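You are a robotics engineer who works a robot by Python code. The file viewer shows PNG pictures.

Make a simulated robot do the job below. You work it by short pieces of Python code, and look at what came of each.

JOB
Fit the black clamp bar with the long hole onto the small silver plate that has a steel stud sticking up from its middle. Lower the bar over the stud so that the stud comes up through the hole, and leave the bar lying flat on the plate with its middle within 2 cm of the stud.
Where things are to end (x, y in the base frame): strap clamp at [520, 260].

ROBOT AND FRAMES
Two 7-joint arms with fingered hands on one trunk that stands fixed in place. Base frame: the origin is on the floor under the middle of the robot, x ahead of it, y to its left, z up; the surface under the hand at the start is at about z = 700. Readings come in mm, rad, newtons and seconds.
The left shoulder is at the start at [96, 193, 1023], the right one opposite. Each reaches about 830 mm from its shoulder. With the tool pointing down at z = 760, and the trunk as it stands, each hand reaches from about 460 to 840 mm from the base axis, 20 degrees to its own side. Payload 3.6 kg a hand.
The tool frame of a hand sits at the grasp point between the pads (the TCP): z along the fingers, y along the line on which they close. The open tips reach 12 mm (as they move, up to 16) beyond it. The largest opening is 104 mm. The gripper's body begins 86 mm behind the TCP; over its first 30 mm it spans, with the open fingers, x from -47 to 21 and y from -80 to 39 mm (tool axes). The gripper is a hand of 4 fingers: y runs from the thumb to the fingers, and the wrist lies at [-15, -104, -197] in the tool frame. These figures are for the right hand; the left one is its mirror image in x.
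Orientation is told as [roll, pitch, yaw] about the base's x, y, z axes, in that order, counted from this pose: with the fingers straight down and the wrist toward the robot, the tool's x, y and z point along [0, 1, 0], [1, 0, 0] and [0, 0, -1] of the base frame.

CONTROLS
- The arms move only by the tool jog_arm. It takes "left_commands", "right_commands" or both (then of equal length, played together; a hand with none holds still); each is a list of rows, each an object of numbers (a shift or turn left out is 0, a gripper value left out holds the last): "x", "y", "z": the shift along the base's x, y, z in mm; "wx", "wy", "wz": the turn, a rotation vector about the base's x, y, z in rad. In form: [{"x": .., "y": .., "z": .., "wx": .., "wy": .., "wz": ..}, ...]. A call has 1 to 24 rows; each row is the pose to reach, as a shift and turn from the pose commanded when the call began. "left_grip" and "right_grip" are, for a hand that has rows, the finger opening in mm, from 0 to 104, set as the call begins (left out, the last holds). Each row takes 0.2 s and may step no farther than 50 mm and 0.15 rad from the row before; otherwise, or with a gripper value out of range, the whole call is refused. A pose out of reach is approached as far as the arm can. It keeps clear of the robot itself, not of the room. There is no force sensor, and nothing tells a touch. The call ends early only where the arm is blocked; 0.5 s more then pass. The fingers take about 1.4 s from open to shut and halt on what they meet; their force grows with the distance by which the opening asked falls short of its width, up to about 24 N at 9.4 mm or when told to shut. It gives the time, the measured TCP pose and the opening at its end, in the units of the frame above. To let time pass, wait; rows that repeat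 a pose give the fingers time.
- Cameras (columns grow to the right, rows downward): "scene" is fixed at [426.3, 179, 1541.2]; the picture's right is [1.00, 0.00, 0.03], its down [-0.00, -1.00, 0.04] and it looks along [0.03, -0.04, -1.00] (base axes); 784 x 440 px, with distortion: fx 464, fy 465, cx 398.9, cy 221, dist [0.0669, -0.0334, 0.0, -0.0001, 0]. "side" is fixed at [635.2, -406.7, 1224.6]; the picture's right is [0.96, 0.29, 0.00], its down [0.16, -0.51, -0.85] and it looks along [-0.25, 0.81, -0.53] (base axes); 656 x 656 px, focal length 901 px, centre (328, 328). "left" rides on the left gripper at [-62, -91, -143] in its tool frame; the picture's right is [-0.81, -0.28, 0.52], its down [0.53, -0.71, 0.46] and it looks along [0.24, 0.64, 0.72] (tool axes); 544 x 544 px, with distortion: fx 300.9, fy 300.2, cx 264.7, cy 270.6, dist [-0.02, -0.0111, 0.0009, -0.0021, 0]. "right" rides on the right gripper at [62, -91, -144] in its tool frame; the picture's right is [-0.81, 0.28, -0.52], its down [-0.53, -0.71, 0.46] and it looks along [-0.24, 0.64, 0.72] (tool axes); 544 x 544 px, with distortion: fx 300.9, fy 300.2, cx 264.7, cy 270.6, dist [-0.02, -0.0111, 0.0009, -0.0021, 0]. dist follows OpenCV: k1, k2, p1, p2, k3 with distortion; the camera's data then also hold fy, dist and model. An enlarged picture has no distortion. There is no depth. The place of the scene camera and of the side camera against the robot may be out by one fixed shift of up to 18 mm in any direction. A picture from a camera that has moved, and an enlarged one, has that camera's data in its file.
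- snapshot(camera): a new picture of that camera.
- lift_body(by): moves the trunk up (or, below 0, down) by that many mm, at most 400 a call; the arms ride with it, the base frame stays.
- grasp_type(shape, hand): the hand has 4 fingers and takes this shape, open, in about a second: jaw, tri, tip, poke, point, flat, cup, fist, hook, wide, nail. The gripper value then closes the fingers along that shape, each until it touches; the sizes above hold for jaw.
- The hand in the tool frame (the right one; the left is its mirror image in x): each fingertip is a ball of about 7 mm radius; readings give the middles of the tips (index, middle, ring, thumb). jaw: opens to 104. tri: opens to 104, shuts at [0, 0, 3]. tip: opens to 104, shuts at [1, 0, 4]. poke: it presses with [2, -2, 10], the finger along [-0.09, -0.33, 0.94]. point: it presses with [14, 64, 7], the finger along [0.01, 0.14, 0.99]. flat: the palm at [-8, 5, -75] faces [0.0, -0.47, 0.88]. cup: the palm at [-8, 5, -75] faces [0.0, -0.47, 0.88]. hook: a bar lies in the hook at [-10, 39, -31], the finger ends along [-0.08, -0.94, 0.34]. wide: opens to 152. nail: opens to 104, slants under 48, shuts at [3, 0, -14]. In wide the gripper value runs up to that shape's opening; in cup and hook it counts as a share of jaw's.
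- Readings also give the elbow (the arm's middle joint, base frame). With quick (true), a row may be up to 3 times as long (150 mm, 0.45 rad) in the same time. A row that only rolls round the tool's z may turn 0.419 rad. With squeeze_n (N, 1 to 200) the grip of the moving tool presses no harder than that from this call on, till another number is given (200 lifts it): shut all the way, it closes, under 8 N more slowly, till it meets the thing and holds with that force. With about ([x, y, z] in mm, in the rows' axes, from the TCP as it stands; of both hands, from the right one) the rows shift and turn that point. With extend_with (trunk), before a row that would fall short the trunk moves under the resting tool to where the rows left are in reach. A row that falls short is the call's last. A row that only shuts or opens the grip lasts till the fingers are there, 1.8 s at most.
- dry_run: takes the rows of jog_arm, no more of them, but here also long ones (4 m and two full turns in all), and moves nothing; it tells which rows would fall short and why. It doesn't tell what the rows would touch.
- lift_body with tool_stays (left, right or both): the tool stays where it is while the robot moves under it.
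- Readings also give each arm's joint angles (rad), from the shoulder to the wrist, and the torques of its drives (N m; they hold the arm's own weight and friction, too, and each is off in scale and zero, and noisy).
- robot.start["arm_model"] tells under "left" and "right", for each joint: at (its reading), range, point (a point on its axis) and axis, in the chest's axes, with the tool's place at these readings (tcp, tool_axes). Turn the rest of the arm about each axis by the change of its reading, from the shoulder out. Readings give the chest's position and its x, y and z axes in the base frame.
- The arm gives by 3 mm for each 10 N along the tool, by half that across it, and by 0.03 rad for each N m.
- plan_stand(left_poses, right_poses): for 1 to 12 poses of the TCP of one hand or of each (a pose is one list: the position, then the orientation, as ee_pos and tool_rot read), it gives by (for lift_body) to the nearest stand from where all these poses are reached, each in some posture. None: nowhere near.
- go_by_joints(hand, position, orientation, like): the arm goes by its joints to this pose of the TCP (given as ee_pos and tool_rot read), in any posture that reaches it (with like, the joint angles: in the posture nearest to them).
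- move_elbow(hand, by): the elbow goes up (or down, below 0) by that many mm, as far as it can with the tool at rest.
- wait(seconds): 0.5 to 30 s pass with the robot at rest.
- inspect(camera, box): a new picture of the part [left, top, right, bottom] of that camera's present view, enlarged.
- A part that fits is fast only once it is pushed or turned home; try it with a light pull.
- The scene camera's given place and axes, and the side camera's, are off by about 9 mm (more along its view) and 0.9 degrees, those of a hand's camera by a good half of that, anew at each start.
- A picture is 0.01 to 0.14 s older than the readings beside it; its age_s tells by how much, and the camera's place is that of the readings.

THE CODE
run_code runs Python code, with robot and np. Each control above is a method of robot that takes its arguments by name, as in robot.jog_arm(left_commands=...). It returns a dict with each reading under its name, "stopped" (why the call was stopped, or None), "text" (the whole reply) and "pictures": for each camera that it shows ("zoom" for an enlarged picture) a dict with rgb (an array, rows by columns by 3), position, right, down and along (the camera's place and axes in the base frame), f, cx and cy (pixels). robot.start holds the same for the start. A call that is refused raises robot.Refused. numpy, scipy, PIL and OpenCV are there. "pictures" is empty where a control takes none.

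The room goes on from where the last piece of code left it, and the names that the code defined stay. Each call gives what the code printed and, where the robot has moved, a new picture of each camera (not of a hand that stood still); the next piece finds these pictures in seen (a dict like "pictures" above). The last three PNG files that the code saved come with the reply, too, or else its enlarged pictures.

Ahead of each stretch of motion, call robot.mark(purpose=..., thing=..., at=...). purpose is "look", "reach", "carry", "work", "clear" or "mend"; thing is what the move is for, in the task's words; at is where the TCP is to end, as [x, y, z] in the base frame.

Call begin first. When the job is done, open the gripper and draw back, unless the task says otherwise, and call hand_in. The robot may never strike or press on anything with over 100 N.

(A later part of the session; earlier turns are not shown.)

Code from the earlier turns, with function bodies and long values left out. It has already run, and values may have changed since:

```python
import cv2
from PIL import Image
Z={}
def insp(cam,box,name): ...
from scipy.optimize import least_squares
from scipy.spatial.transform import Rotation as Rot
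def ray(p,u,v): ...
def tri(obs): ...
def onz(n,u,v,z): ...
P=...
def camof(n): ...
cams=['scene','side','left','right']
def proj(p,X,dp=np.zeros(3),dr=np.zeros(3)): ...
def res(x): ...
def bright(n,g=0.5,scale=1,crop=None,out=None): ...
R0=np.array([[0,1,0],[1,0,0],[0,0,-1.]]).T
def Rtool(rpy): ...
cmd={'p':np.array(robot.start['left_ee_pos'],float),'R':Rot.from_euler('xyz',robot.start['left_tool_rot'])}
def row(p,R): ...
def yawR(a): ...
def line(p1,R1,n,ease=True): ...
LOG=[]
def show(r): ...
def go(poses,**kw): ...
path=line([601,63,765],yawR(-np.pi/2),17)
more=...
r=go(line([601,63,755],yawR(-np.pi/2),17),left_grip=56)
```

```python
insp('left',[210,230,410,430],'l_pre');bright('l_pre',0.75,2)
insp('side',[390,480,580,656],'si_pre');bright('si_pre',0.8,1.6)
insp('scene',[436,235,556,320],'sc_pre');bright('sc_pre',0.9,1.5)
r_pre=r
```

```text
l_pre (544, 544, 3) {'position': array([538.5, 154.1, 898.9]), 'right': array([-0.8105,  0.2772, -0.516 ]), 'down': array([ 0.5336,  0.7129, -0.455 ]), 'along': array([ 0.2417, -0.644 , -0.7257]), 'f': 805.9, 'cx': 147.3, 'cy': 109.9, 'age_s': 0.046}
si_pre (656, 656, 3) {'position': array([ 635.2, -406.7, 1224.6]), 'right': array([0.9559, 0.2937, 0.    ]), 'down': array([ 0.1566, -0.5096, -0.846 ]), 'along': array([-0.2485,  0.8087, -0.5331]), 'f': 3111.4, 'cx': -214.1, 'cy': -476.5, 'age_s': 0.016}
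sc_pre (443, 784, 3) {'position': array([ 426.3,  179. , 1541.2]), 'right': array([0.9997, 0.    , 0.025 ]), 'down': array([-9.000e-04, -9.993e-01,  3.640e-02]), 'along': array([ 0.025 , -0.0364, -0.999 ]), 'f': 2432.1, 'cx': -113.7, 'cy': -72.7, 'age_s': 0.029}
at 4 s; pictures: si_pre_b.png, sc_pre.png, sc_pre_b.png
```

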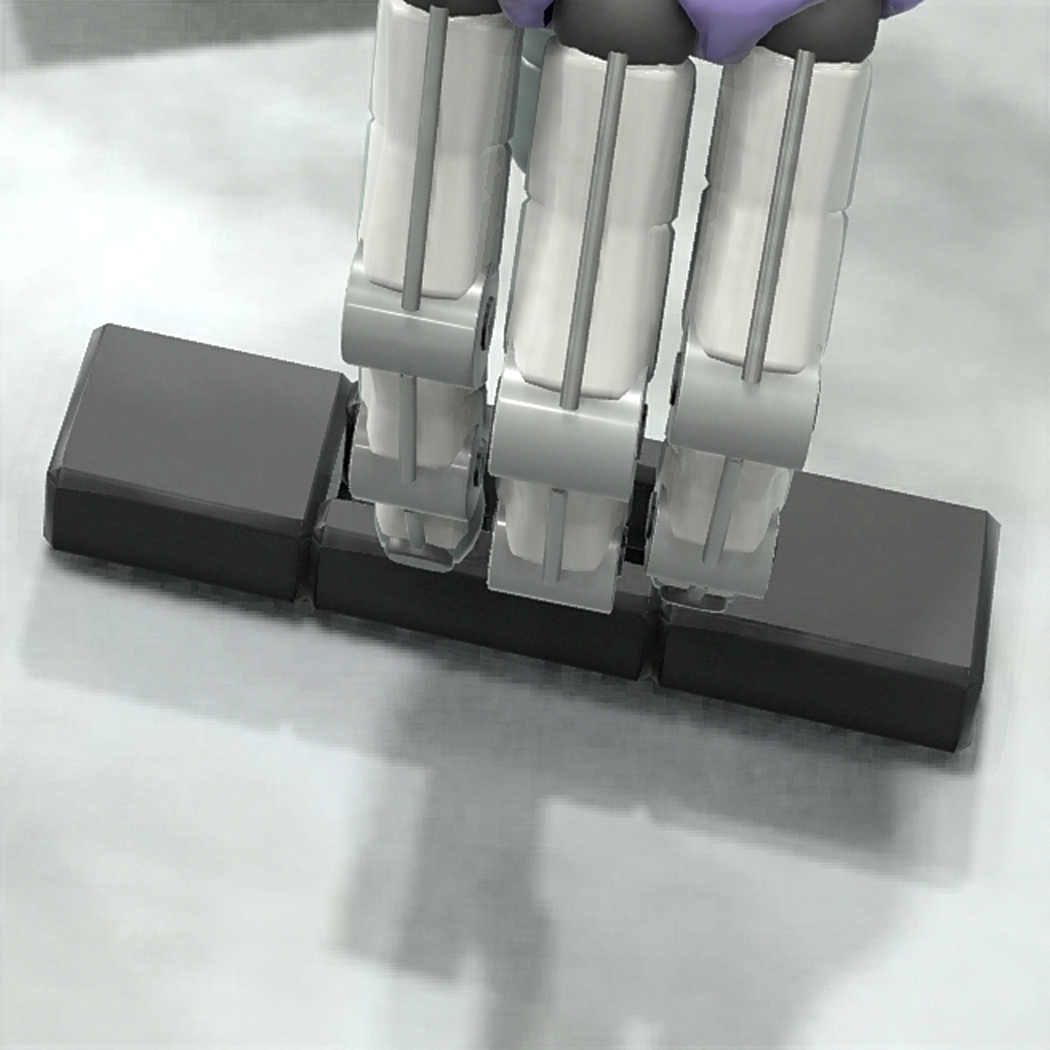

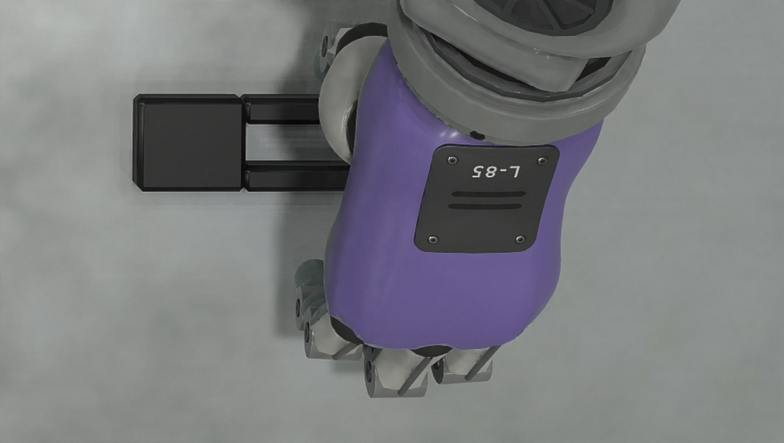

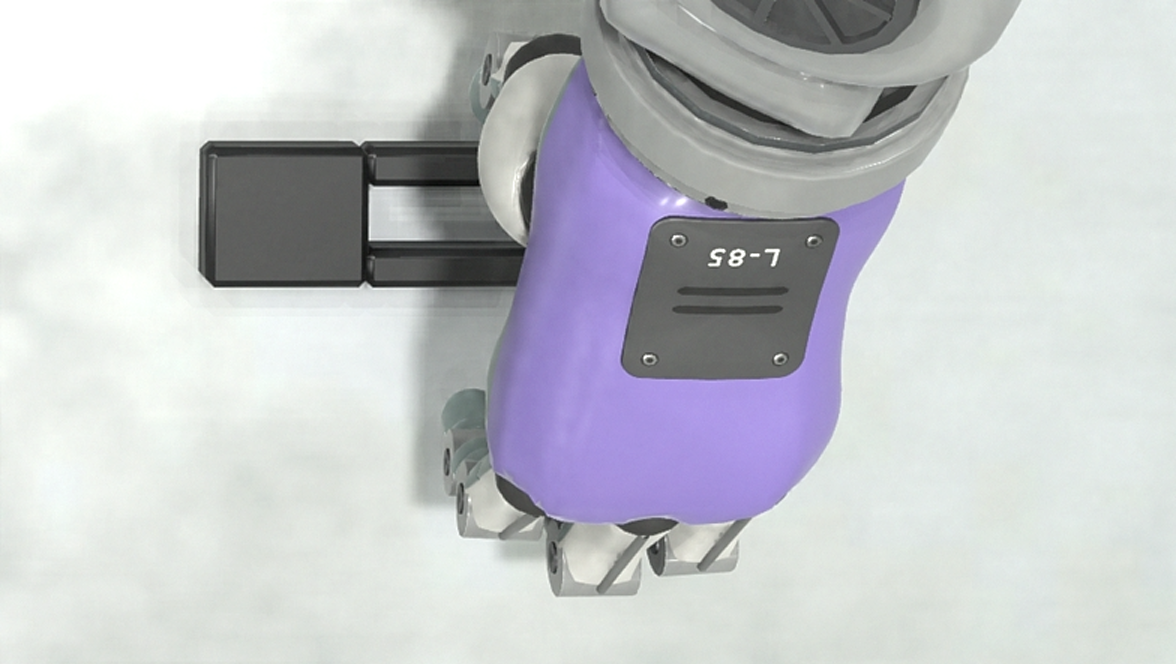

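View /workdir/runs/start0/l_pre_b.png

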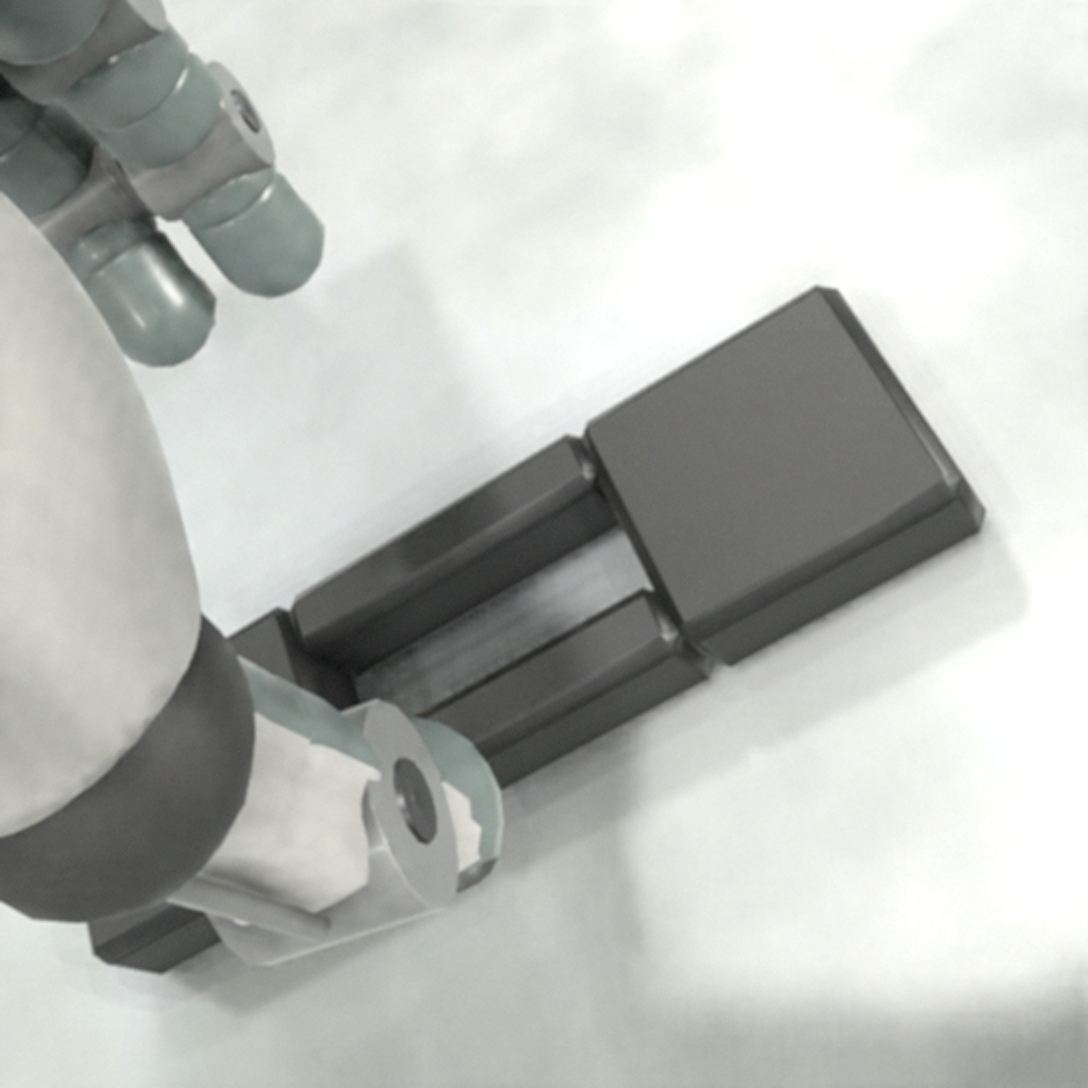

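```python
# observations: (view, u, v, object, key)
OBS=[]
def add(view,scale,obj,d,off=(0,0),sig=1.0):
    for k,(u,v) in d.items(): OBS.append((view,(u+.5)/scale-.5+off[0],(v+.5)/scale-.5+off[1],obj,k,sig))
add('sc_bar2',1.5,'bar0',{'-a+b':(114,220),'-a-b':(113,440),'-i+b':(376,220),'-i-b':(374,440),'+i+b':(763,221),'+i-b':(761,440),'+a+b':(1062,221),'+a-b':(1060,440),
  '-j+b':(401,220),'-j+k':(401,259),'+j+b':(740,221),'+j+k':(740,259),'-j-k':(398,401),'-j-b':(398,440),'+j-k':(737,401),'+j-b':(737,440)},sig=1.5)
add('si_bar',1.6,'bar0',{'-a+b':(129,71),'-i+b':(351,118),'-j+b':(372,124),'+j+b':(668,186),'+i+b':(691,192),'+a+b':(963,250),'+a-b':(948,398),'-a-b':(86,208),'-j-k':(341,238),'+j-k':(647,304),'+i-b':(666,338),'-i-b':(313,257)},off=(0,180),sig=1.5)
add('r_bar',2,'bar0',{'+a+b':(750,128),'+a-b':(927,236),'-a+b':(180,796),'-a-b':(407,913),'-i+b':(355,583),'-i-b':(569,705),'-j+b':(378,568),'+j+b':(577,328),'+j-k':(738,424),'+j-b':(771,443),'+i+b':(591,312),'+i-b':(784,425)},sig=1.5)
add('l_bar',1,'bar0',{'-a-b':(458,325),'-a+b':(354,390),'+a+b':(71,199),'+a-b':(155,139)},sig=2.5)
add('l_pre',2,'bar0',{'-a-b':(818,286),'-a+b':(942,481),'-i-b':(588,425),'-i+b':(692,626),'-j-b':(566,436),'-j+k':(641,590),'+j-b':(294,600),'+i-b':(274,609)},sig=1.5)
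for k,o in P.items():
    for n,u,v in o: OBS.append((n,u,v,'plate',k,1.0))
add('l_pre',2,'tip',{0:(270,243),1:(161,312)},sig=4)
add('sc_pre',1.5,'tip',{0:(466,412)},sig=3)
add('si_pre',1.6,'tip',{0:(428,520)},sig=6)
STATE={n:robot.start for n in Z}
for n in ['l_pre','si_pre','sc_pre']: STATE[n]=r_pre
def toolpose(st,h='left'): return np.array(st[h+'_ee_pos'],float),Rtool(st[h+'_tool_rot'])
names=dict(a=59.6,b=13.8,i=24.3,j=21.2,k=8.9,T=15.5,zt=703,bx=604,by=63,byaw=0,px=520,py=252,pyaw=0.46,PW=45,PL=60,PH=30,hx=30,hy=45,SH=25)
for c in cams:
    for q in range(6): names[f'{c}{q}']=0
for q in range(3): names[f'sh{q}']=0
def camdelta(n,v):
    c=camof(n);d=np.array([v[f'{c}{q}'] for q in range(6)])
    if c in('scene','side'): return d[:3]+[v['sh0'],v['sh1'],v['sh2']],d[3:]
    _,Rt=toolpose(STATE[n],c);return Rt@d[:3],Rt@d[3:]
def barpt(k,v): return np.array([float(k[0]+'1')*v[k[1]],float(k[2]+'1')*v[k[3]],v['T']])
def platept(k,v):
    sg={'1':(1,1),'2':(-1,1),'3':(-1,-1),'4':(1,-1)}
    if k=='S': q=[0,0,v['PH']+v['SH']]
    elif k[0]=='H': q=[sg[k[1]][0]*v['hx'],sg[k[1]][1]*v['hy'],v['PH']]
    else: q=[sg[k[1]][0]*v['PW'],sg[k[1]][1]*v['PL'],0 if k.endswith('b') else v['PH']]
    return yawR(v['pyaw']).apply(q)+[v['px'],v['py'],v['zt']]
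def world(n,obj,k,v):
    if obj=='bar0': return yawR(v['byaw']).apply(barpt(k,v))+[v['bx'],v['by'],v['zt']]
    if obj=='plate': return platept(k,v)
    if obj=='tip':
        p,Rt=toolpose(STATE[n]);return p+Rt@np.array(STATE[n]['left_fingertips'][k])
def pj(n,X,v): return proj(Z[n],X,*camdelta(n,v))
def fit(names,verbose=True):
    ks=list(names)
    def res(x):
        v=dict(zip(ks,x));r=[]
        for n,u,w,obj,k,sg in OBS: r+=list((pj(n,world(n,obj,k,v),v)-[u,w])/sg)
        for i,c in enumerate(cams):
            s=1 if i<2 else .55
            r+=[v[f'{c}{q}']/(5.5*s) for q in range(3)]+[v[f'{c}{q}']/(0.009*s) for q in range(3,6)]
        r+=[v[f'sh{q}']/8 for q in range(3)]
        return np.array(r)
    s=least_squares(res,np.array([names[k] for k in ks],float),x_scale='jac',loss='soft_l1',f_scale=2)
    sd=np.sqrt(np.diag(np.linalg.inv(s.jac.T@s.jac)));v=dict(zip(ks,s.x))
    if verbose:
        print('cost',s.cost,len(s.fun))
        print(', '.join(f'{k}={v[k]:.3f}±{e:.3f}' for k,e in zip(ks,sd)))
        for (n,u,w,obj,k,sg),e in zip(OBS,s.fun[:2*len(OBS)].reshape(-1,2)):
            if np.abs(e).max()>1.8 or obj=='tip': print(n,obj,k,(e*sg).round(1))
    return v
V=fit(names)
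```

```text
cost 176.6425650536695 195
a=58.771±0.298, b=14.003±0.078, i=24.662±0.136, j=21.463±0.112, k=8.960±0.128, T=16.116±0.410, zt=700.992±1.498, bx=600.725±0.644, by=66.985±0.697, byaw=0.009±0.003, px=517.035±0.765, py=255.935±0.540, pyaw=0.466±0.003, PW=45.149±0.167, PL=60.217±0.189, PH=29.883±0.308, hx=30.078±0.128, hy=45.172±0.159, SH=24.608±0.272, scene0=2.363±4.432, scene1=0.975±4.389, scene2=-2.360±3.813, scene3=-0.006±0.005, scene4=-0.001±0.005, scene5=0.015±0.003, side0=-0.441±4.108, side1=-3.961±4.284, side2=0.518±3.878, side3=-0.011±0.002, side4=0.003±0.003, side5=0.011±0.003, left0=3.349±0.891, left1=-1.493±0.878, left2=1.123±1.164, left3=0.004±0.003, left4=0.003±0.002, left5=-0.000±0.003, right0=3.202±2.008, right1=-2.858±1.861, right2=-1.639±2.216, right3=0.006±0.005, right4=0.003±0.005, right5=-0.008±0.004, sh0=4.080±4.021, sh1=-6.260±4.275, sh2=-3.897±3.917
sc_bar2 bar0 -a+b [-4.  -1.2]
sc_bar2 bar0 -a-b [-4.9 -0.5]
sc_bar2 bar0 +a+b [-18.3   0.3]
sc_bar2 bar0 +a-b [-19.5   1.1]
si_bar bar0 -a+b [-4.  -0.6]
si_bar bar0 +a+b [-15.4  -2.7]
si_bar bar0 +a-b [-17.2  -2.3]
si_bar bar0 -a-b [-4.8 -1. ]
r_bar bar0 +a+b [-8.  7.]
r_bar bar0 +a-b [-5.   8.9]
r_bar bar0 -a-b [-0.8  4.3]
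l_pre bar0 -a+b [ 2.4 -5.8]
l_pre bar0 -i+b [-4.8 -4.5]
l_pre tip 0 [2.1 2.4]
l_pre tip 1 [2.8 3.4]
sc_pre tip 0 [3.6 1.8]
si_pre tip 0 [  1.  -13.5]
at 4 s; pictures: none, as the robot has not moved
```

```python
def barpt(k,v):
    x=(v['a2'] if k[:2]=='+a' else v[k[1]])*float(k[0]+'1')
    return np.array([x,float(k[2]+'1')*v[k[3]],v['T']])
V['a2']=62
OBS=[o for o in OBS if not(o[0]=='si_pre' and o[3]=='tip')]
V=fit(V)
def overlay(n,pts,scale=2,out='ov',g=0.75):
    im=(np.clip(Z[n]['rgb']/255*1.5,0,1)**g*255).astype(np.uint8)
    im=cv2.resize(im,None,fx=scale,fy=scale,interpolation=cv2.INTER_CUBIC)
    for X,rad in pts:
        uv=(pj(n,X,V)+.5)*scale-.5;d=(X-Z[n]['position'])@Z[n]['along']
        cv2.circle(im,tuple(int(round(t)) for t in uv),max(2,int(rad*Z[n]['f']/d*scale)),(255,0,0),1)
    Image.fromarray(im).save(out+'.png')
for n in ['l_pre','si_pre','sc_pre']:
    overlay(n,[(world(n,'tip',k,V),7) for k in range(4)]+[(world(n,'bar0',a+b,V),0) for a in ['-a','+a','-i','+i'] for b in ['-b','+b']],scale=1.5,out='ov_'+n)
```

```text
cost 29.561037197529366 193
a=57.537±0.266, b=13.971±0.078, i=24.631±0.132, j=21.474±0.111, k=8.980±0.126, T=16.016±0.421, zt=700.190±1.804, bx=600.932±0.753, by=66.395±0.789, byaw=0.004±0.003, px=518.591±0.827, py=255.801±0.542, pyaw=0.462±0.003, PW=45.156±0.176, PL=60.215±0.211, PH=29.806±0.318, hx=30.094±0.132, hy=45.170±0.172, SH=24.609±0.268, scene0=3.064±4.444, scene1=0.865±4.397, scene2=-2.797±3.818, scene3=-0.005±0.005, scene4=-0.002±0.005, scene5=0.009±0.003, side0=-1.430±4.107, side1=-4.257±4.374, side2=0.616±3.830, side3=-0.010±0.002, side4=0.003±0.002, side5=0.006±0.003, left0=4.848±0.942, left1=-1.171±0.852, left2=3.579±1.207, left3=-0.001±0.003, left4=0.001±0.002, left5=0.003±0.003, right0=3.139±1.971, right1=-3.038±1.581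, right2=-0.495±2.004, right3=0.004±0.004, right4=0.004±0.005, right5=-0.004±0.003, sh0=3.314±4.012, sh1=-7.212±4.314, sh2=-4.615±3.897, a2=62.635±0.271
l_pre bar0 -a+b [ 0.1 -3.5]
l_pre bar0 -i+b [-3.6 -4.6]
l_pre tip 0 [1.4 0.2]
l_pre tip 1 [1.5 1.8]
sc_pre tip 0 [3.7 0.5]
at 4 s; pictures: ov_l_pre.png, ov_si_pre.png, ov_sc_pre.png
```

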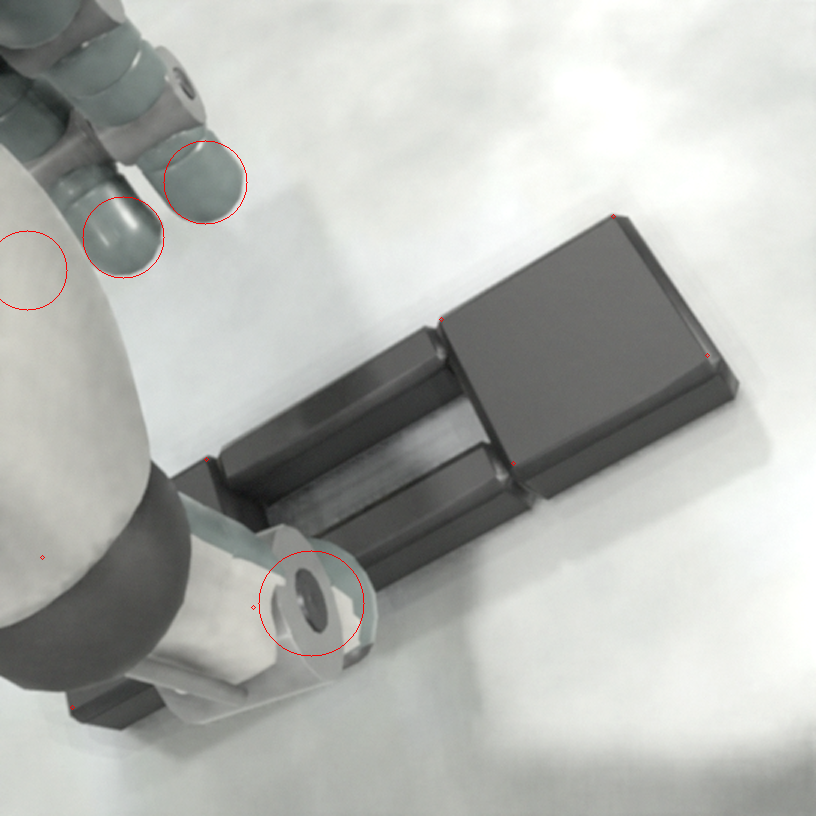

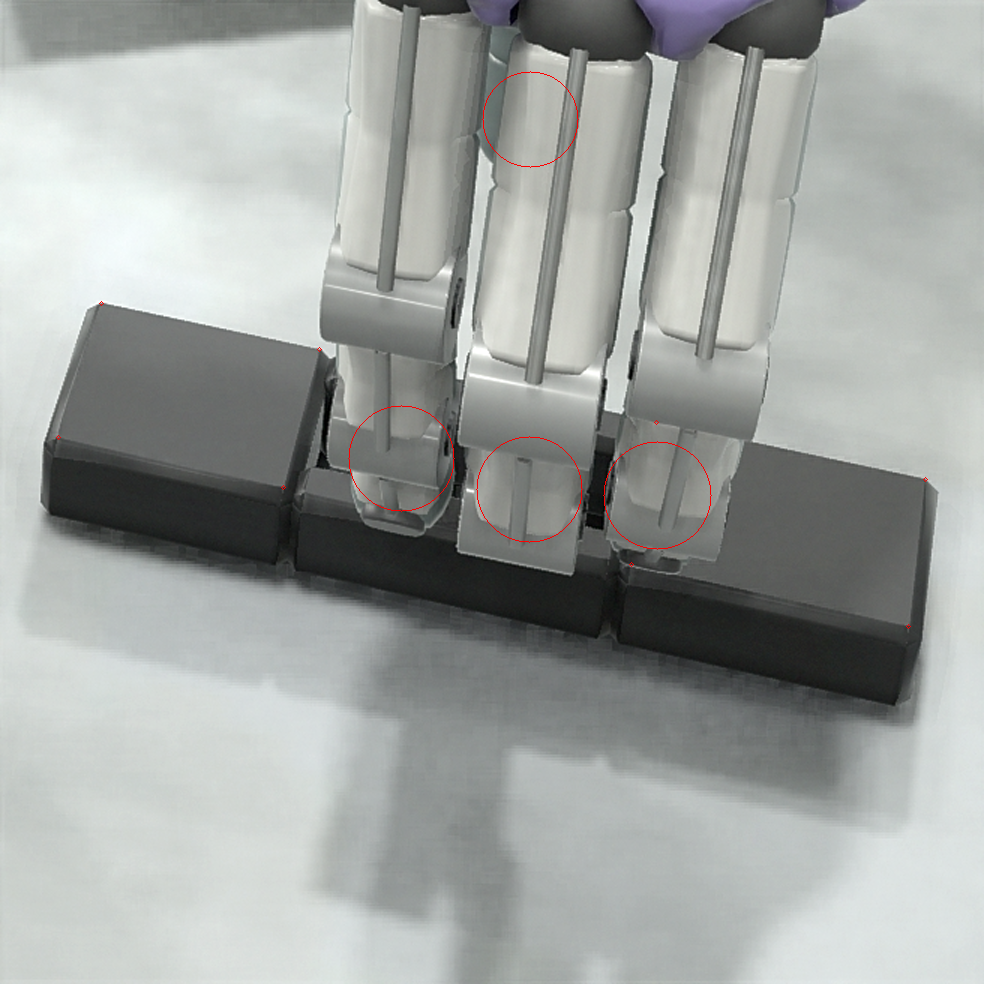

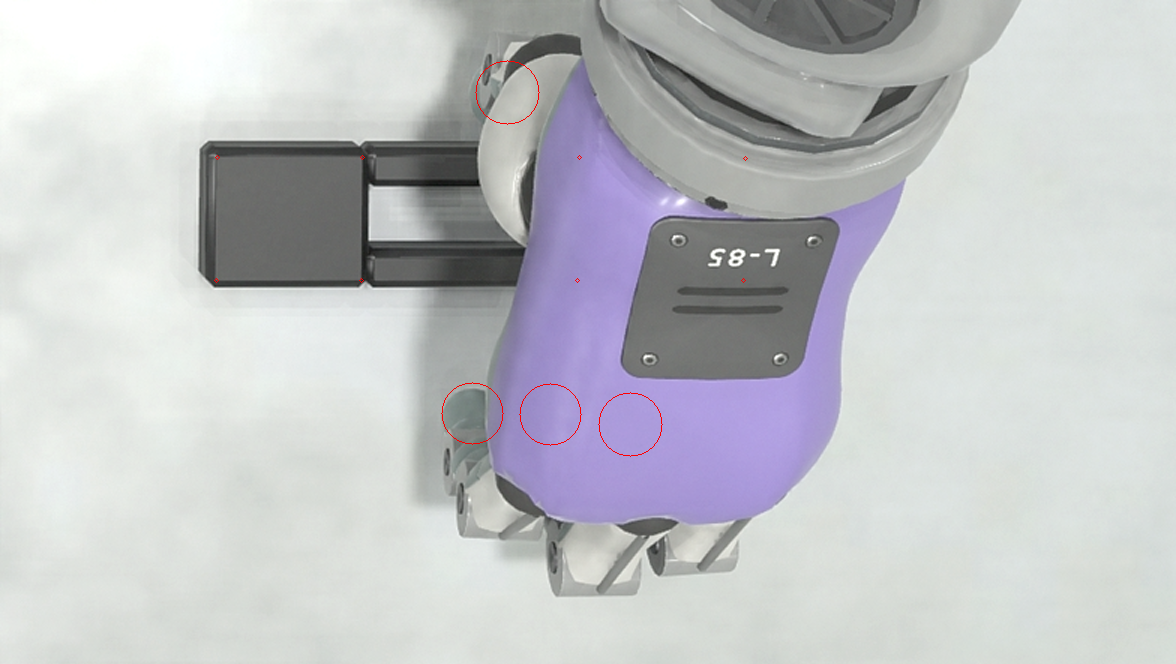

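```python
robot.mark(purpose='reach',thing='black clamp bar',at=[601,66,712.5])
r=go(line([601,65.8,712.3],yawR(-np.pi/2+0.005),5))
def look(cam,box,name,g=0.75,scale=2,st=None):
    p=robot.inspect(camera=cam,box=box)['pictures']['zoom'];Z[name]=p;STATE[name]=st or LOG[-1]
    bright(name,g,scale,out=name)
look('left',[200,200,420,420],'l_g0')
look('side',[390,490,580,656],'si_g0',scale=1.5)
```

```text
clock 5.7
stopped None
left_ee_pos [600.6, 64.3, 710.5]
left_tool_rot [-0.001, 0.0, -1.571]
left_gripper_width 56.1
left_fingertips [[-6.1, 35.0, 3.9], [11.0, 35.2, 4.2], [27.4, 36.2, -1.0], [0.1, -35.0, 3.7]]
left_joint angles [1.583, 0.342, -0.71, 1.173, 1.339, -1.494, -1.058]
left_joint torques [20.65, 2.4, 3.16, 3.6, 0.49, -0.03, -0.02]
left_elbow [354.3, 281.2, 865.0]
chest position [79.7, 0.1, 1034.2]
cmd [601.   65.8 712.3] [ 0.      0.     -1.5658]
at 6 s; pictures: scene, left, side, l_g0.png, si_g0.png
```

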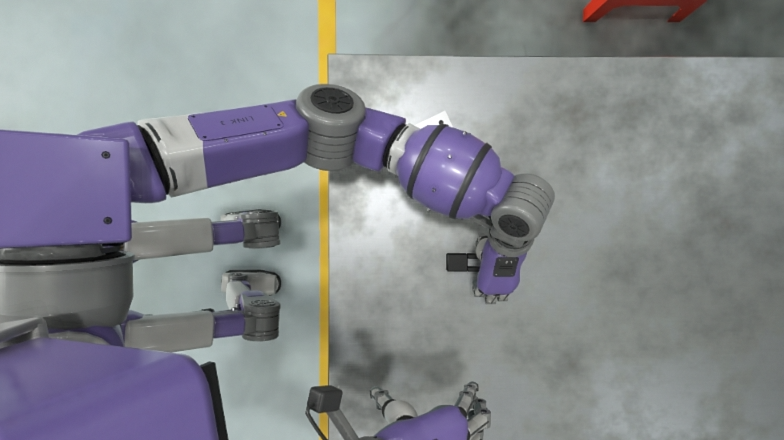

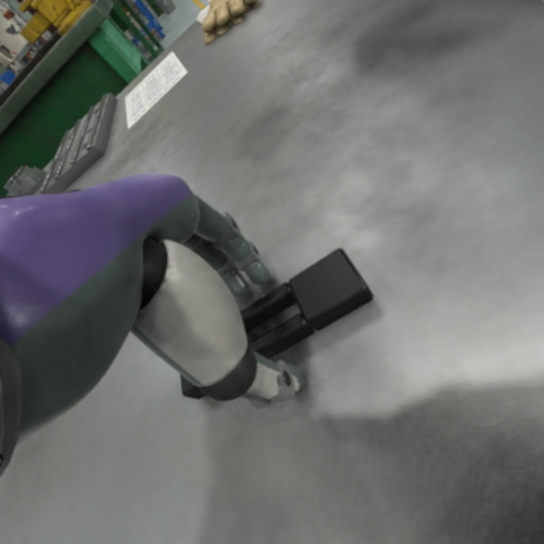

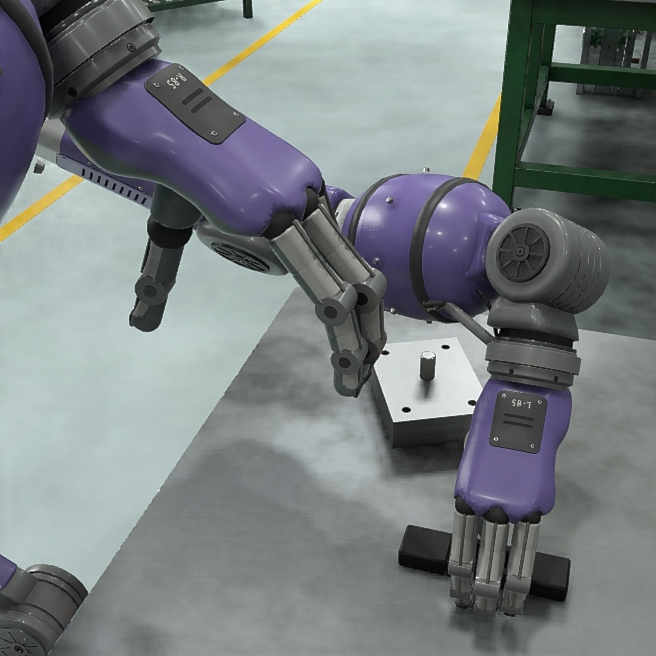

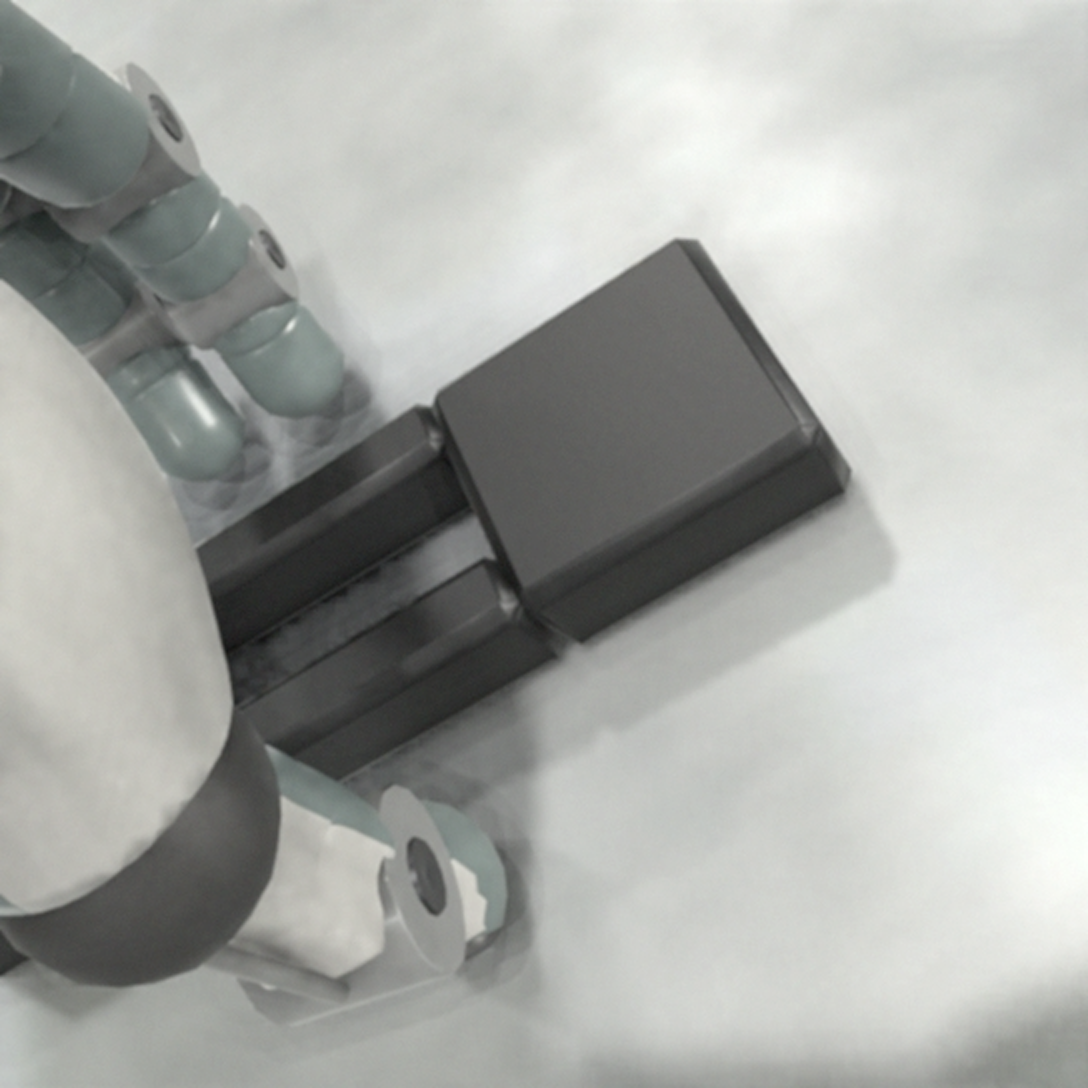

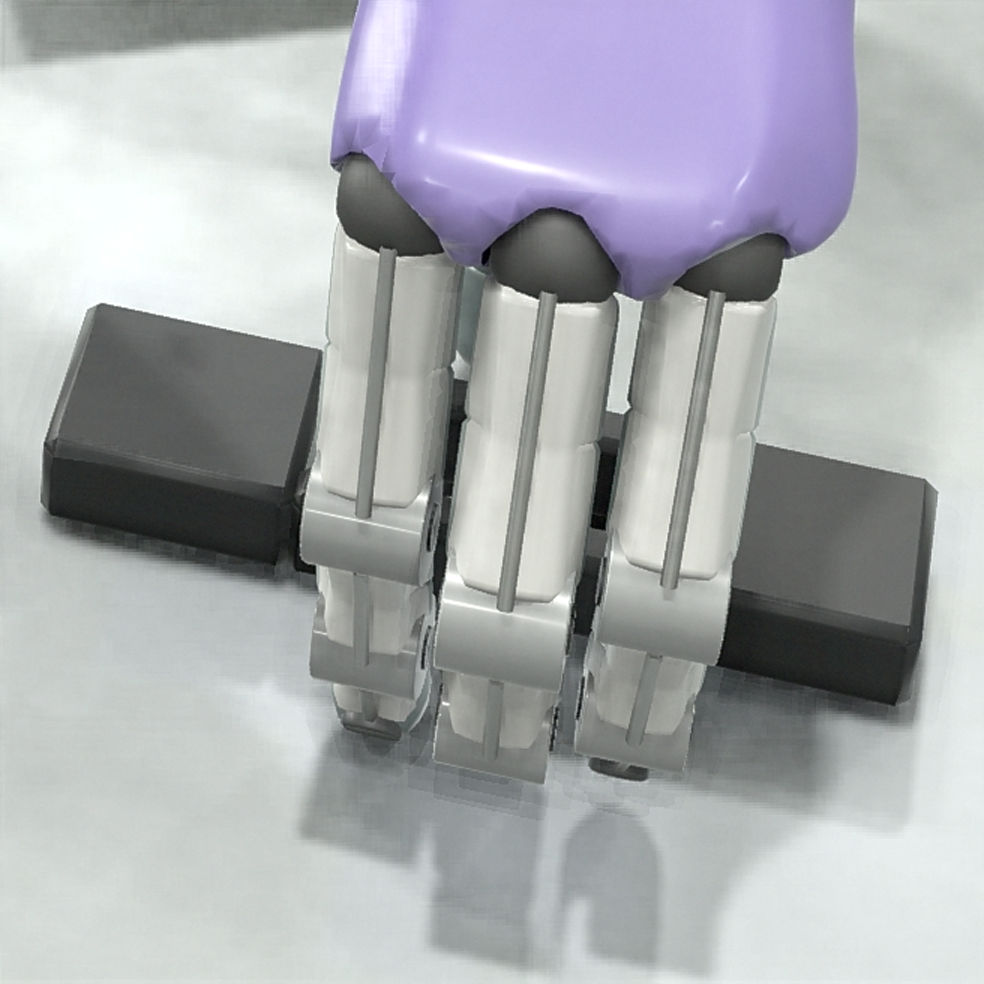

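```python
add('l_g0',2,'bar0',{'-a-b':(677,238),'-a+b':(803,424),'-i-b':(438,395),'-i+b':(531,585),'-j-b':(416,407),'-j+k':(483,560)},sig=1.5)
obs=[o for o in OBS if o[0]=='l_g0']
def f(x): return np.concatenate([pj(n,world(n,ob,k,V)-x[:3],V)-[u,w] for n,u,w,ob,k,s in obs])
s=least_squares(f,np.zeros(3));print('hand really off from reading by',s.x.round(2),s.fun.round(1))
for i in range(2):
    q=robot.snapshot(camera='side');print({k:v for k,v in q.items() if k in('left_ee_pos','left_tool_rot','clock')})
```

```text
hand really off from reading by [ 0.05 -1.23 -1.57] [ 1.4  0.5 -0.6 -0.8  0.4 -0.9 -2.3  0.   0.4  0.1  1.   1.1]
{}
{}
at 6 s; pictures: none, as the robot has not moved
```

```python
robot.mark(purpose='reach',thing='black clamp bar',at=[601,66,712.5])
pg=np.array([601,67.8,713.8]);Rg=cmd['R']
r=go([(pg,Rg)]*5,left_grip=0)
look('left',[200,200,420,420],'l_g1')
look('side',[390,490,580,656],'si_g1',scale=1.5)
```

```text
clock 7.2
stopped None
left_ee_pos [599.8, 67.6, 712.3]
left_tool_rot [0.001, 0.0, -1.571]
left_gripper_width 27.7
left_fingertips [[-7.1, 19.7, 4.1], [10.9, 21.3, 4.6], [27.9, 19.2, 1.9], [-1.4, -24.1, 3.4]]
left_joint angles [1.583, 0.346, -0.709, 1.175, 1.34, -1.496, -1.061]
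left_joint torques [19.93, 3.18, 2.78, 2.86, 0.38, -0.11, -0.05]
left_elbow [353.4, 284.0, 863.0]
chest position [79.7, 0.0, 1034.2]
cmd [601.   67.8 713.8] [ 0.      0.     -1.5658]
at 7 s; pictures: scene, left, side, l_g1.png, si_g1.png
```

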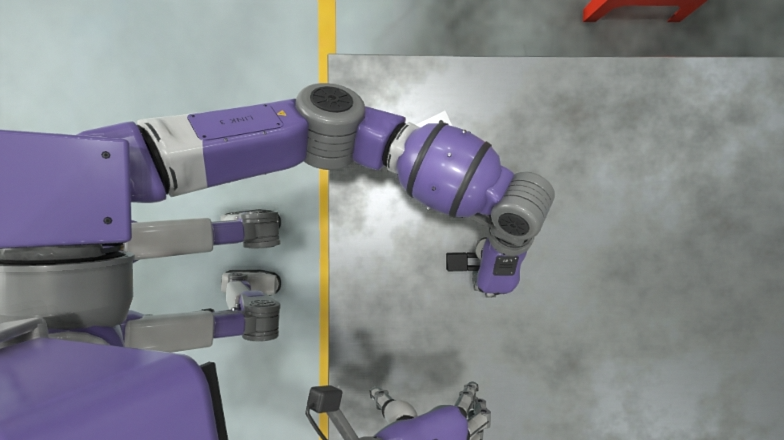

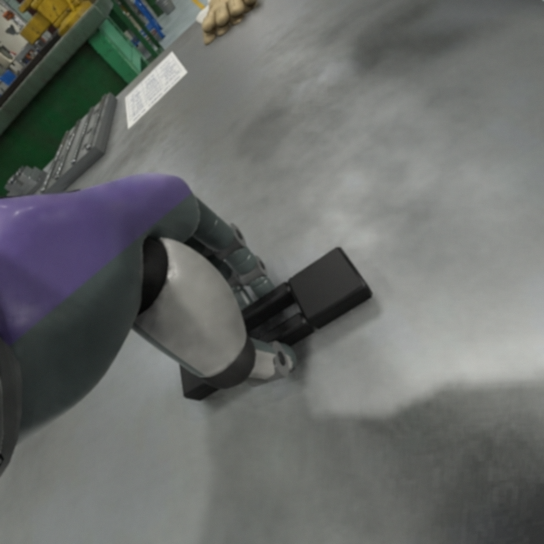

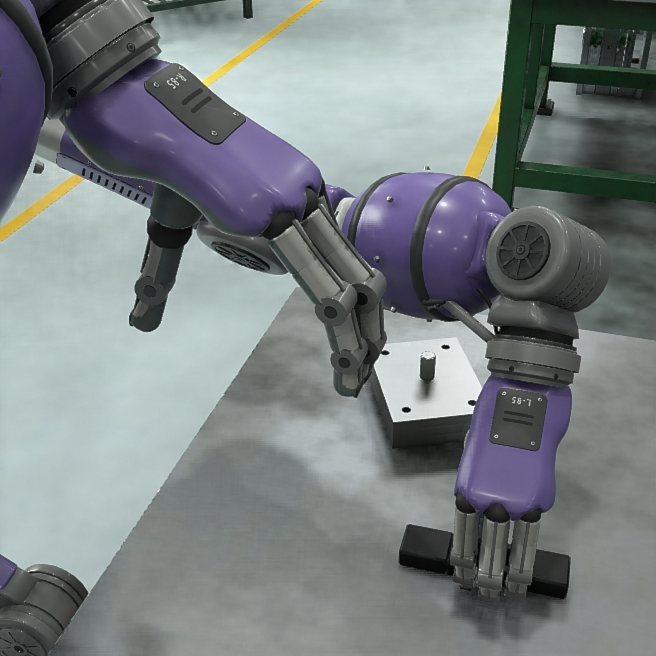

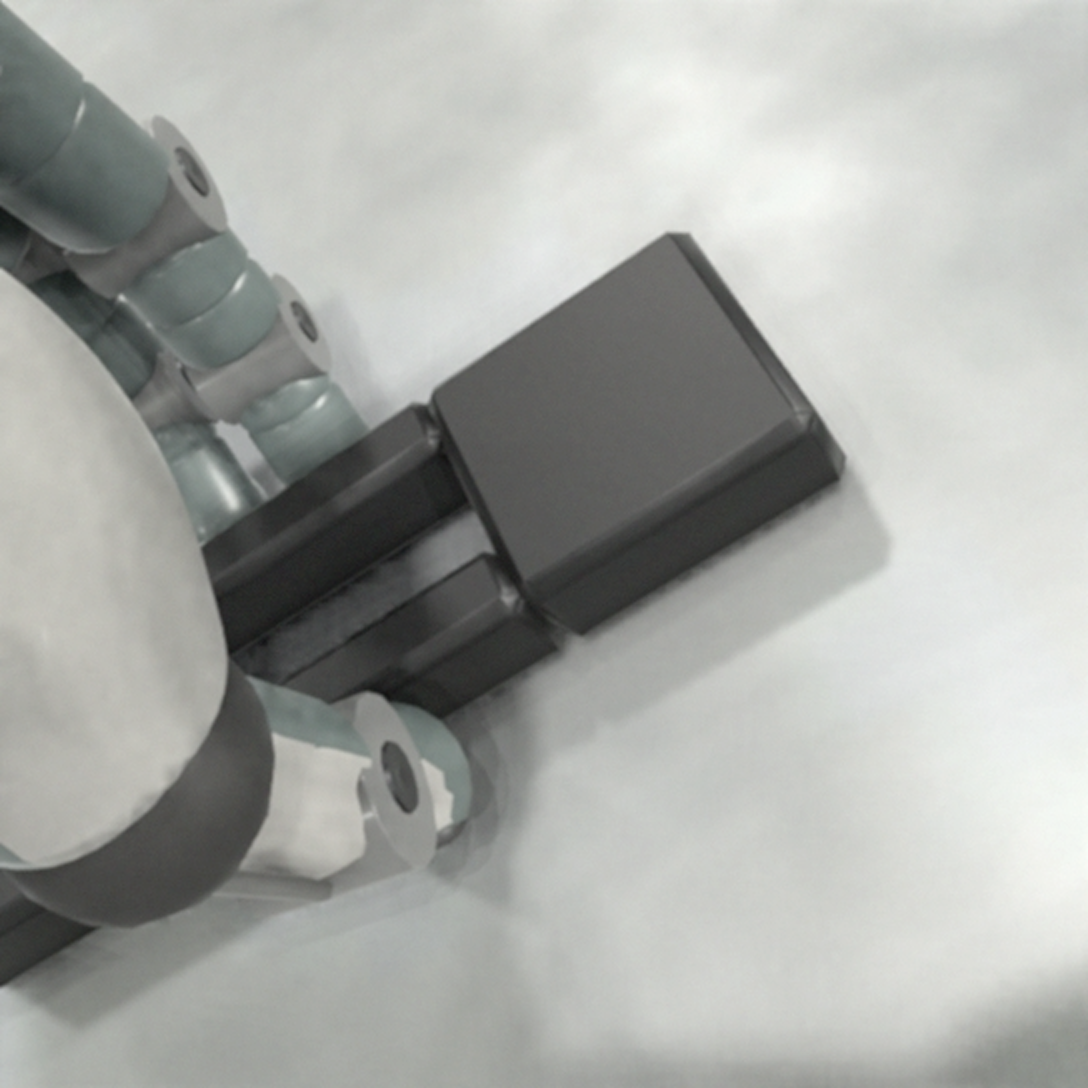

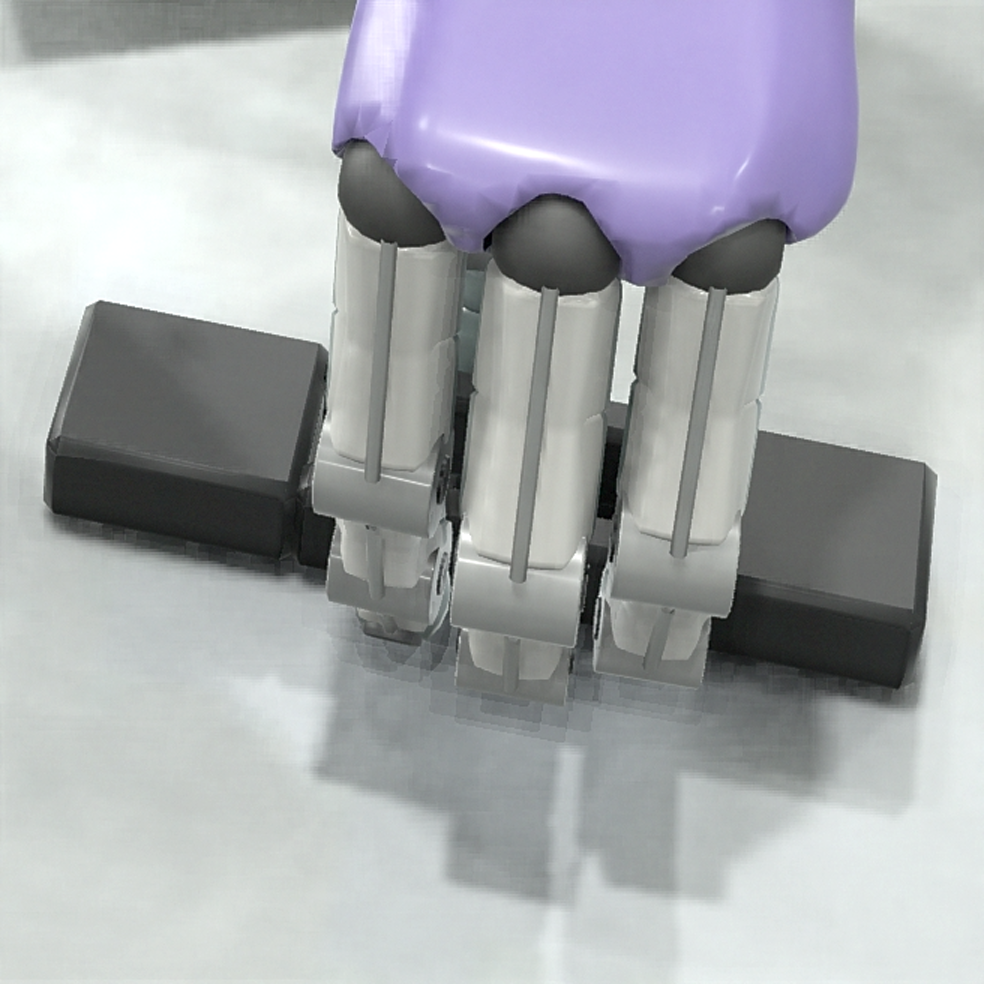

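```python
def ss(t): t=min(1,max(0,t));return t*t*(3-2*t)
yawT=0.15
slot_tool=np.array([1.0,-1.2,0])
tgt=np.array([V['px'],V['py'],0])-Rtool([0,0,yawT])@slot_tool
p0=cmd['p'].copy();y0=cmd['R'].as_euler('xyz')[2];path=[]
N=21
for i in range(1,N+1):
    s=ss((i-2)/(N-2))
    z=p0[2]+(792-p0[2])*ss(i/10)-14*ss((i-14)/7)
    path.append((np.r_[p0[:2]+(tgt[:2]-p0[:2])*s,z],yawR(y0+(yawT-y0)*s)))
print(tgt,robot.dry_run(left_commands=[row(p,R) for p,R in path])['text'])
robot.mark(purpose='carry',thing='black clamp bar',at=[float(tgt[0]),float(tgt[1]),743])
r=go(path)
look('left',[170,200,420,450],'l_h0')
look('side',[370,290,490,410],'si_h0',scale=1.5)
```

```text
[519.9272846  254.99195721   0.        ] every row is in reach
left fingertips at the last pose, as now bent (base frame): [[541.0, 252.0, 773.0], [539.0, 269.0, 773.0], [535.0, 285.0, 776.0], [496.0, 250.0, 774.0]]
clock 11.9
stopped None
left_ee_pos [520.3, 254.9, 777.4]
left_tool_rot [-0.001, 0.001, 0.149]
left_gripper_width 22.6
left_fingertips [[-6.6, 19.0, 4.1], [11.3, 19.1, 3.9], [26.9, 19.1, -0.4], [-0.1, -21.9, 2.8]]
left_joint angles [1.112, 0.855, -0.372, 2.185, 0.616, -1.653, 0.798]
left_joint torques [14.01, 10.1, 4.45, 2.97, -0.28, 0.64, -0.03]
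left_elbow [216.6, 422.4, 846.7]
chest position [79.7, 0.2, 1035.2]
cmd [519.93 254.99 778.  ] [0.   0.   0.15]
at 12 s; pictures: scene, left, side, l_h0.png, si_h0.png
```

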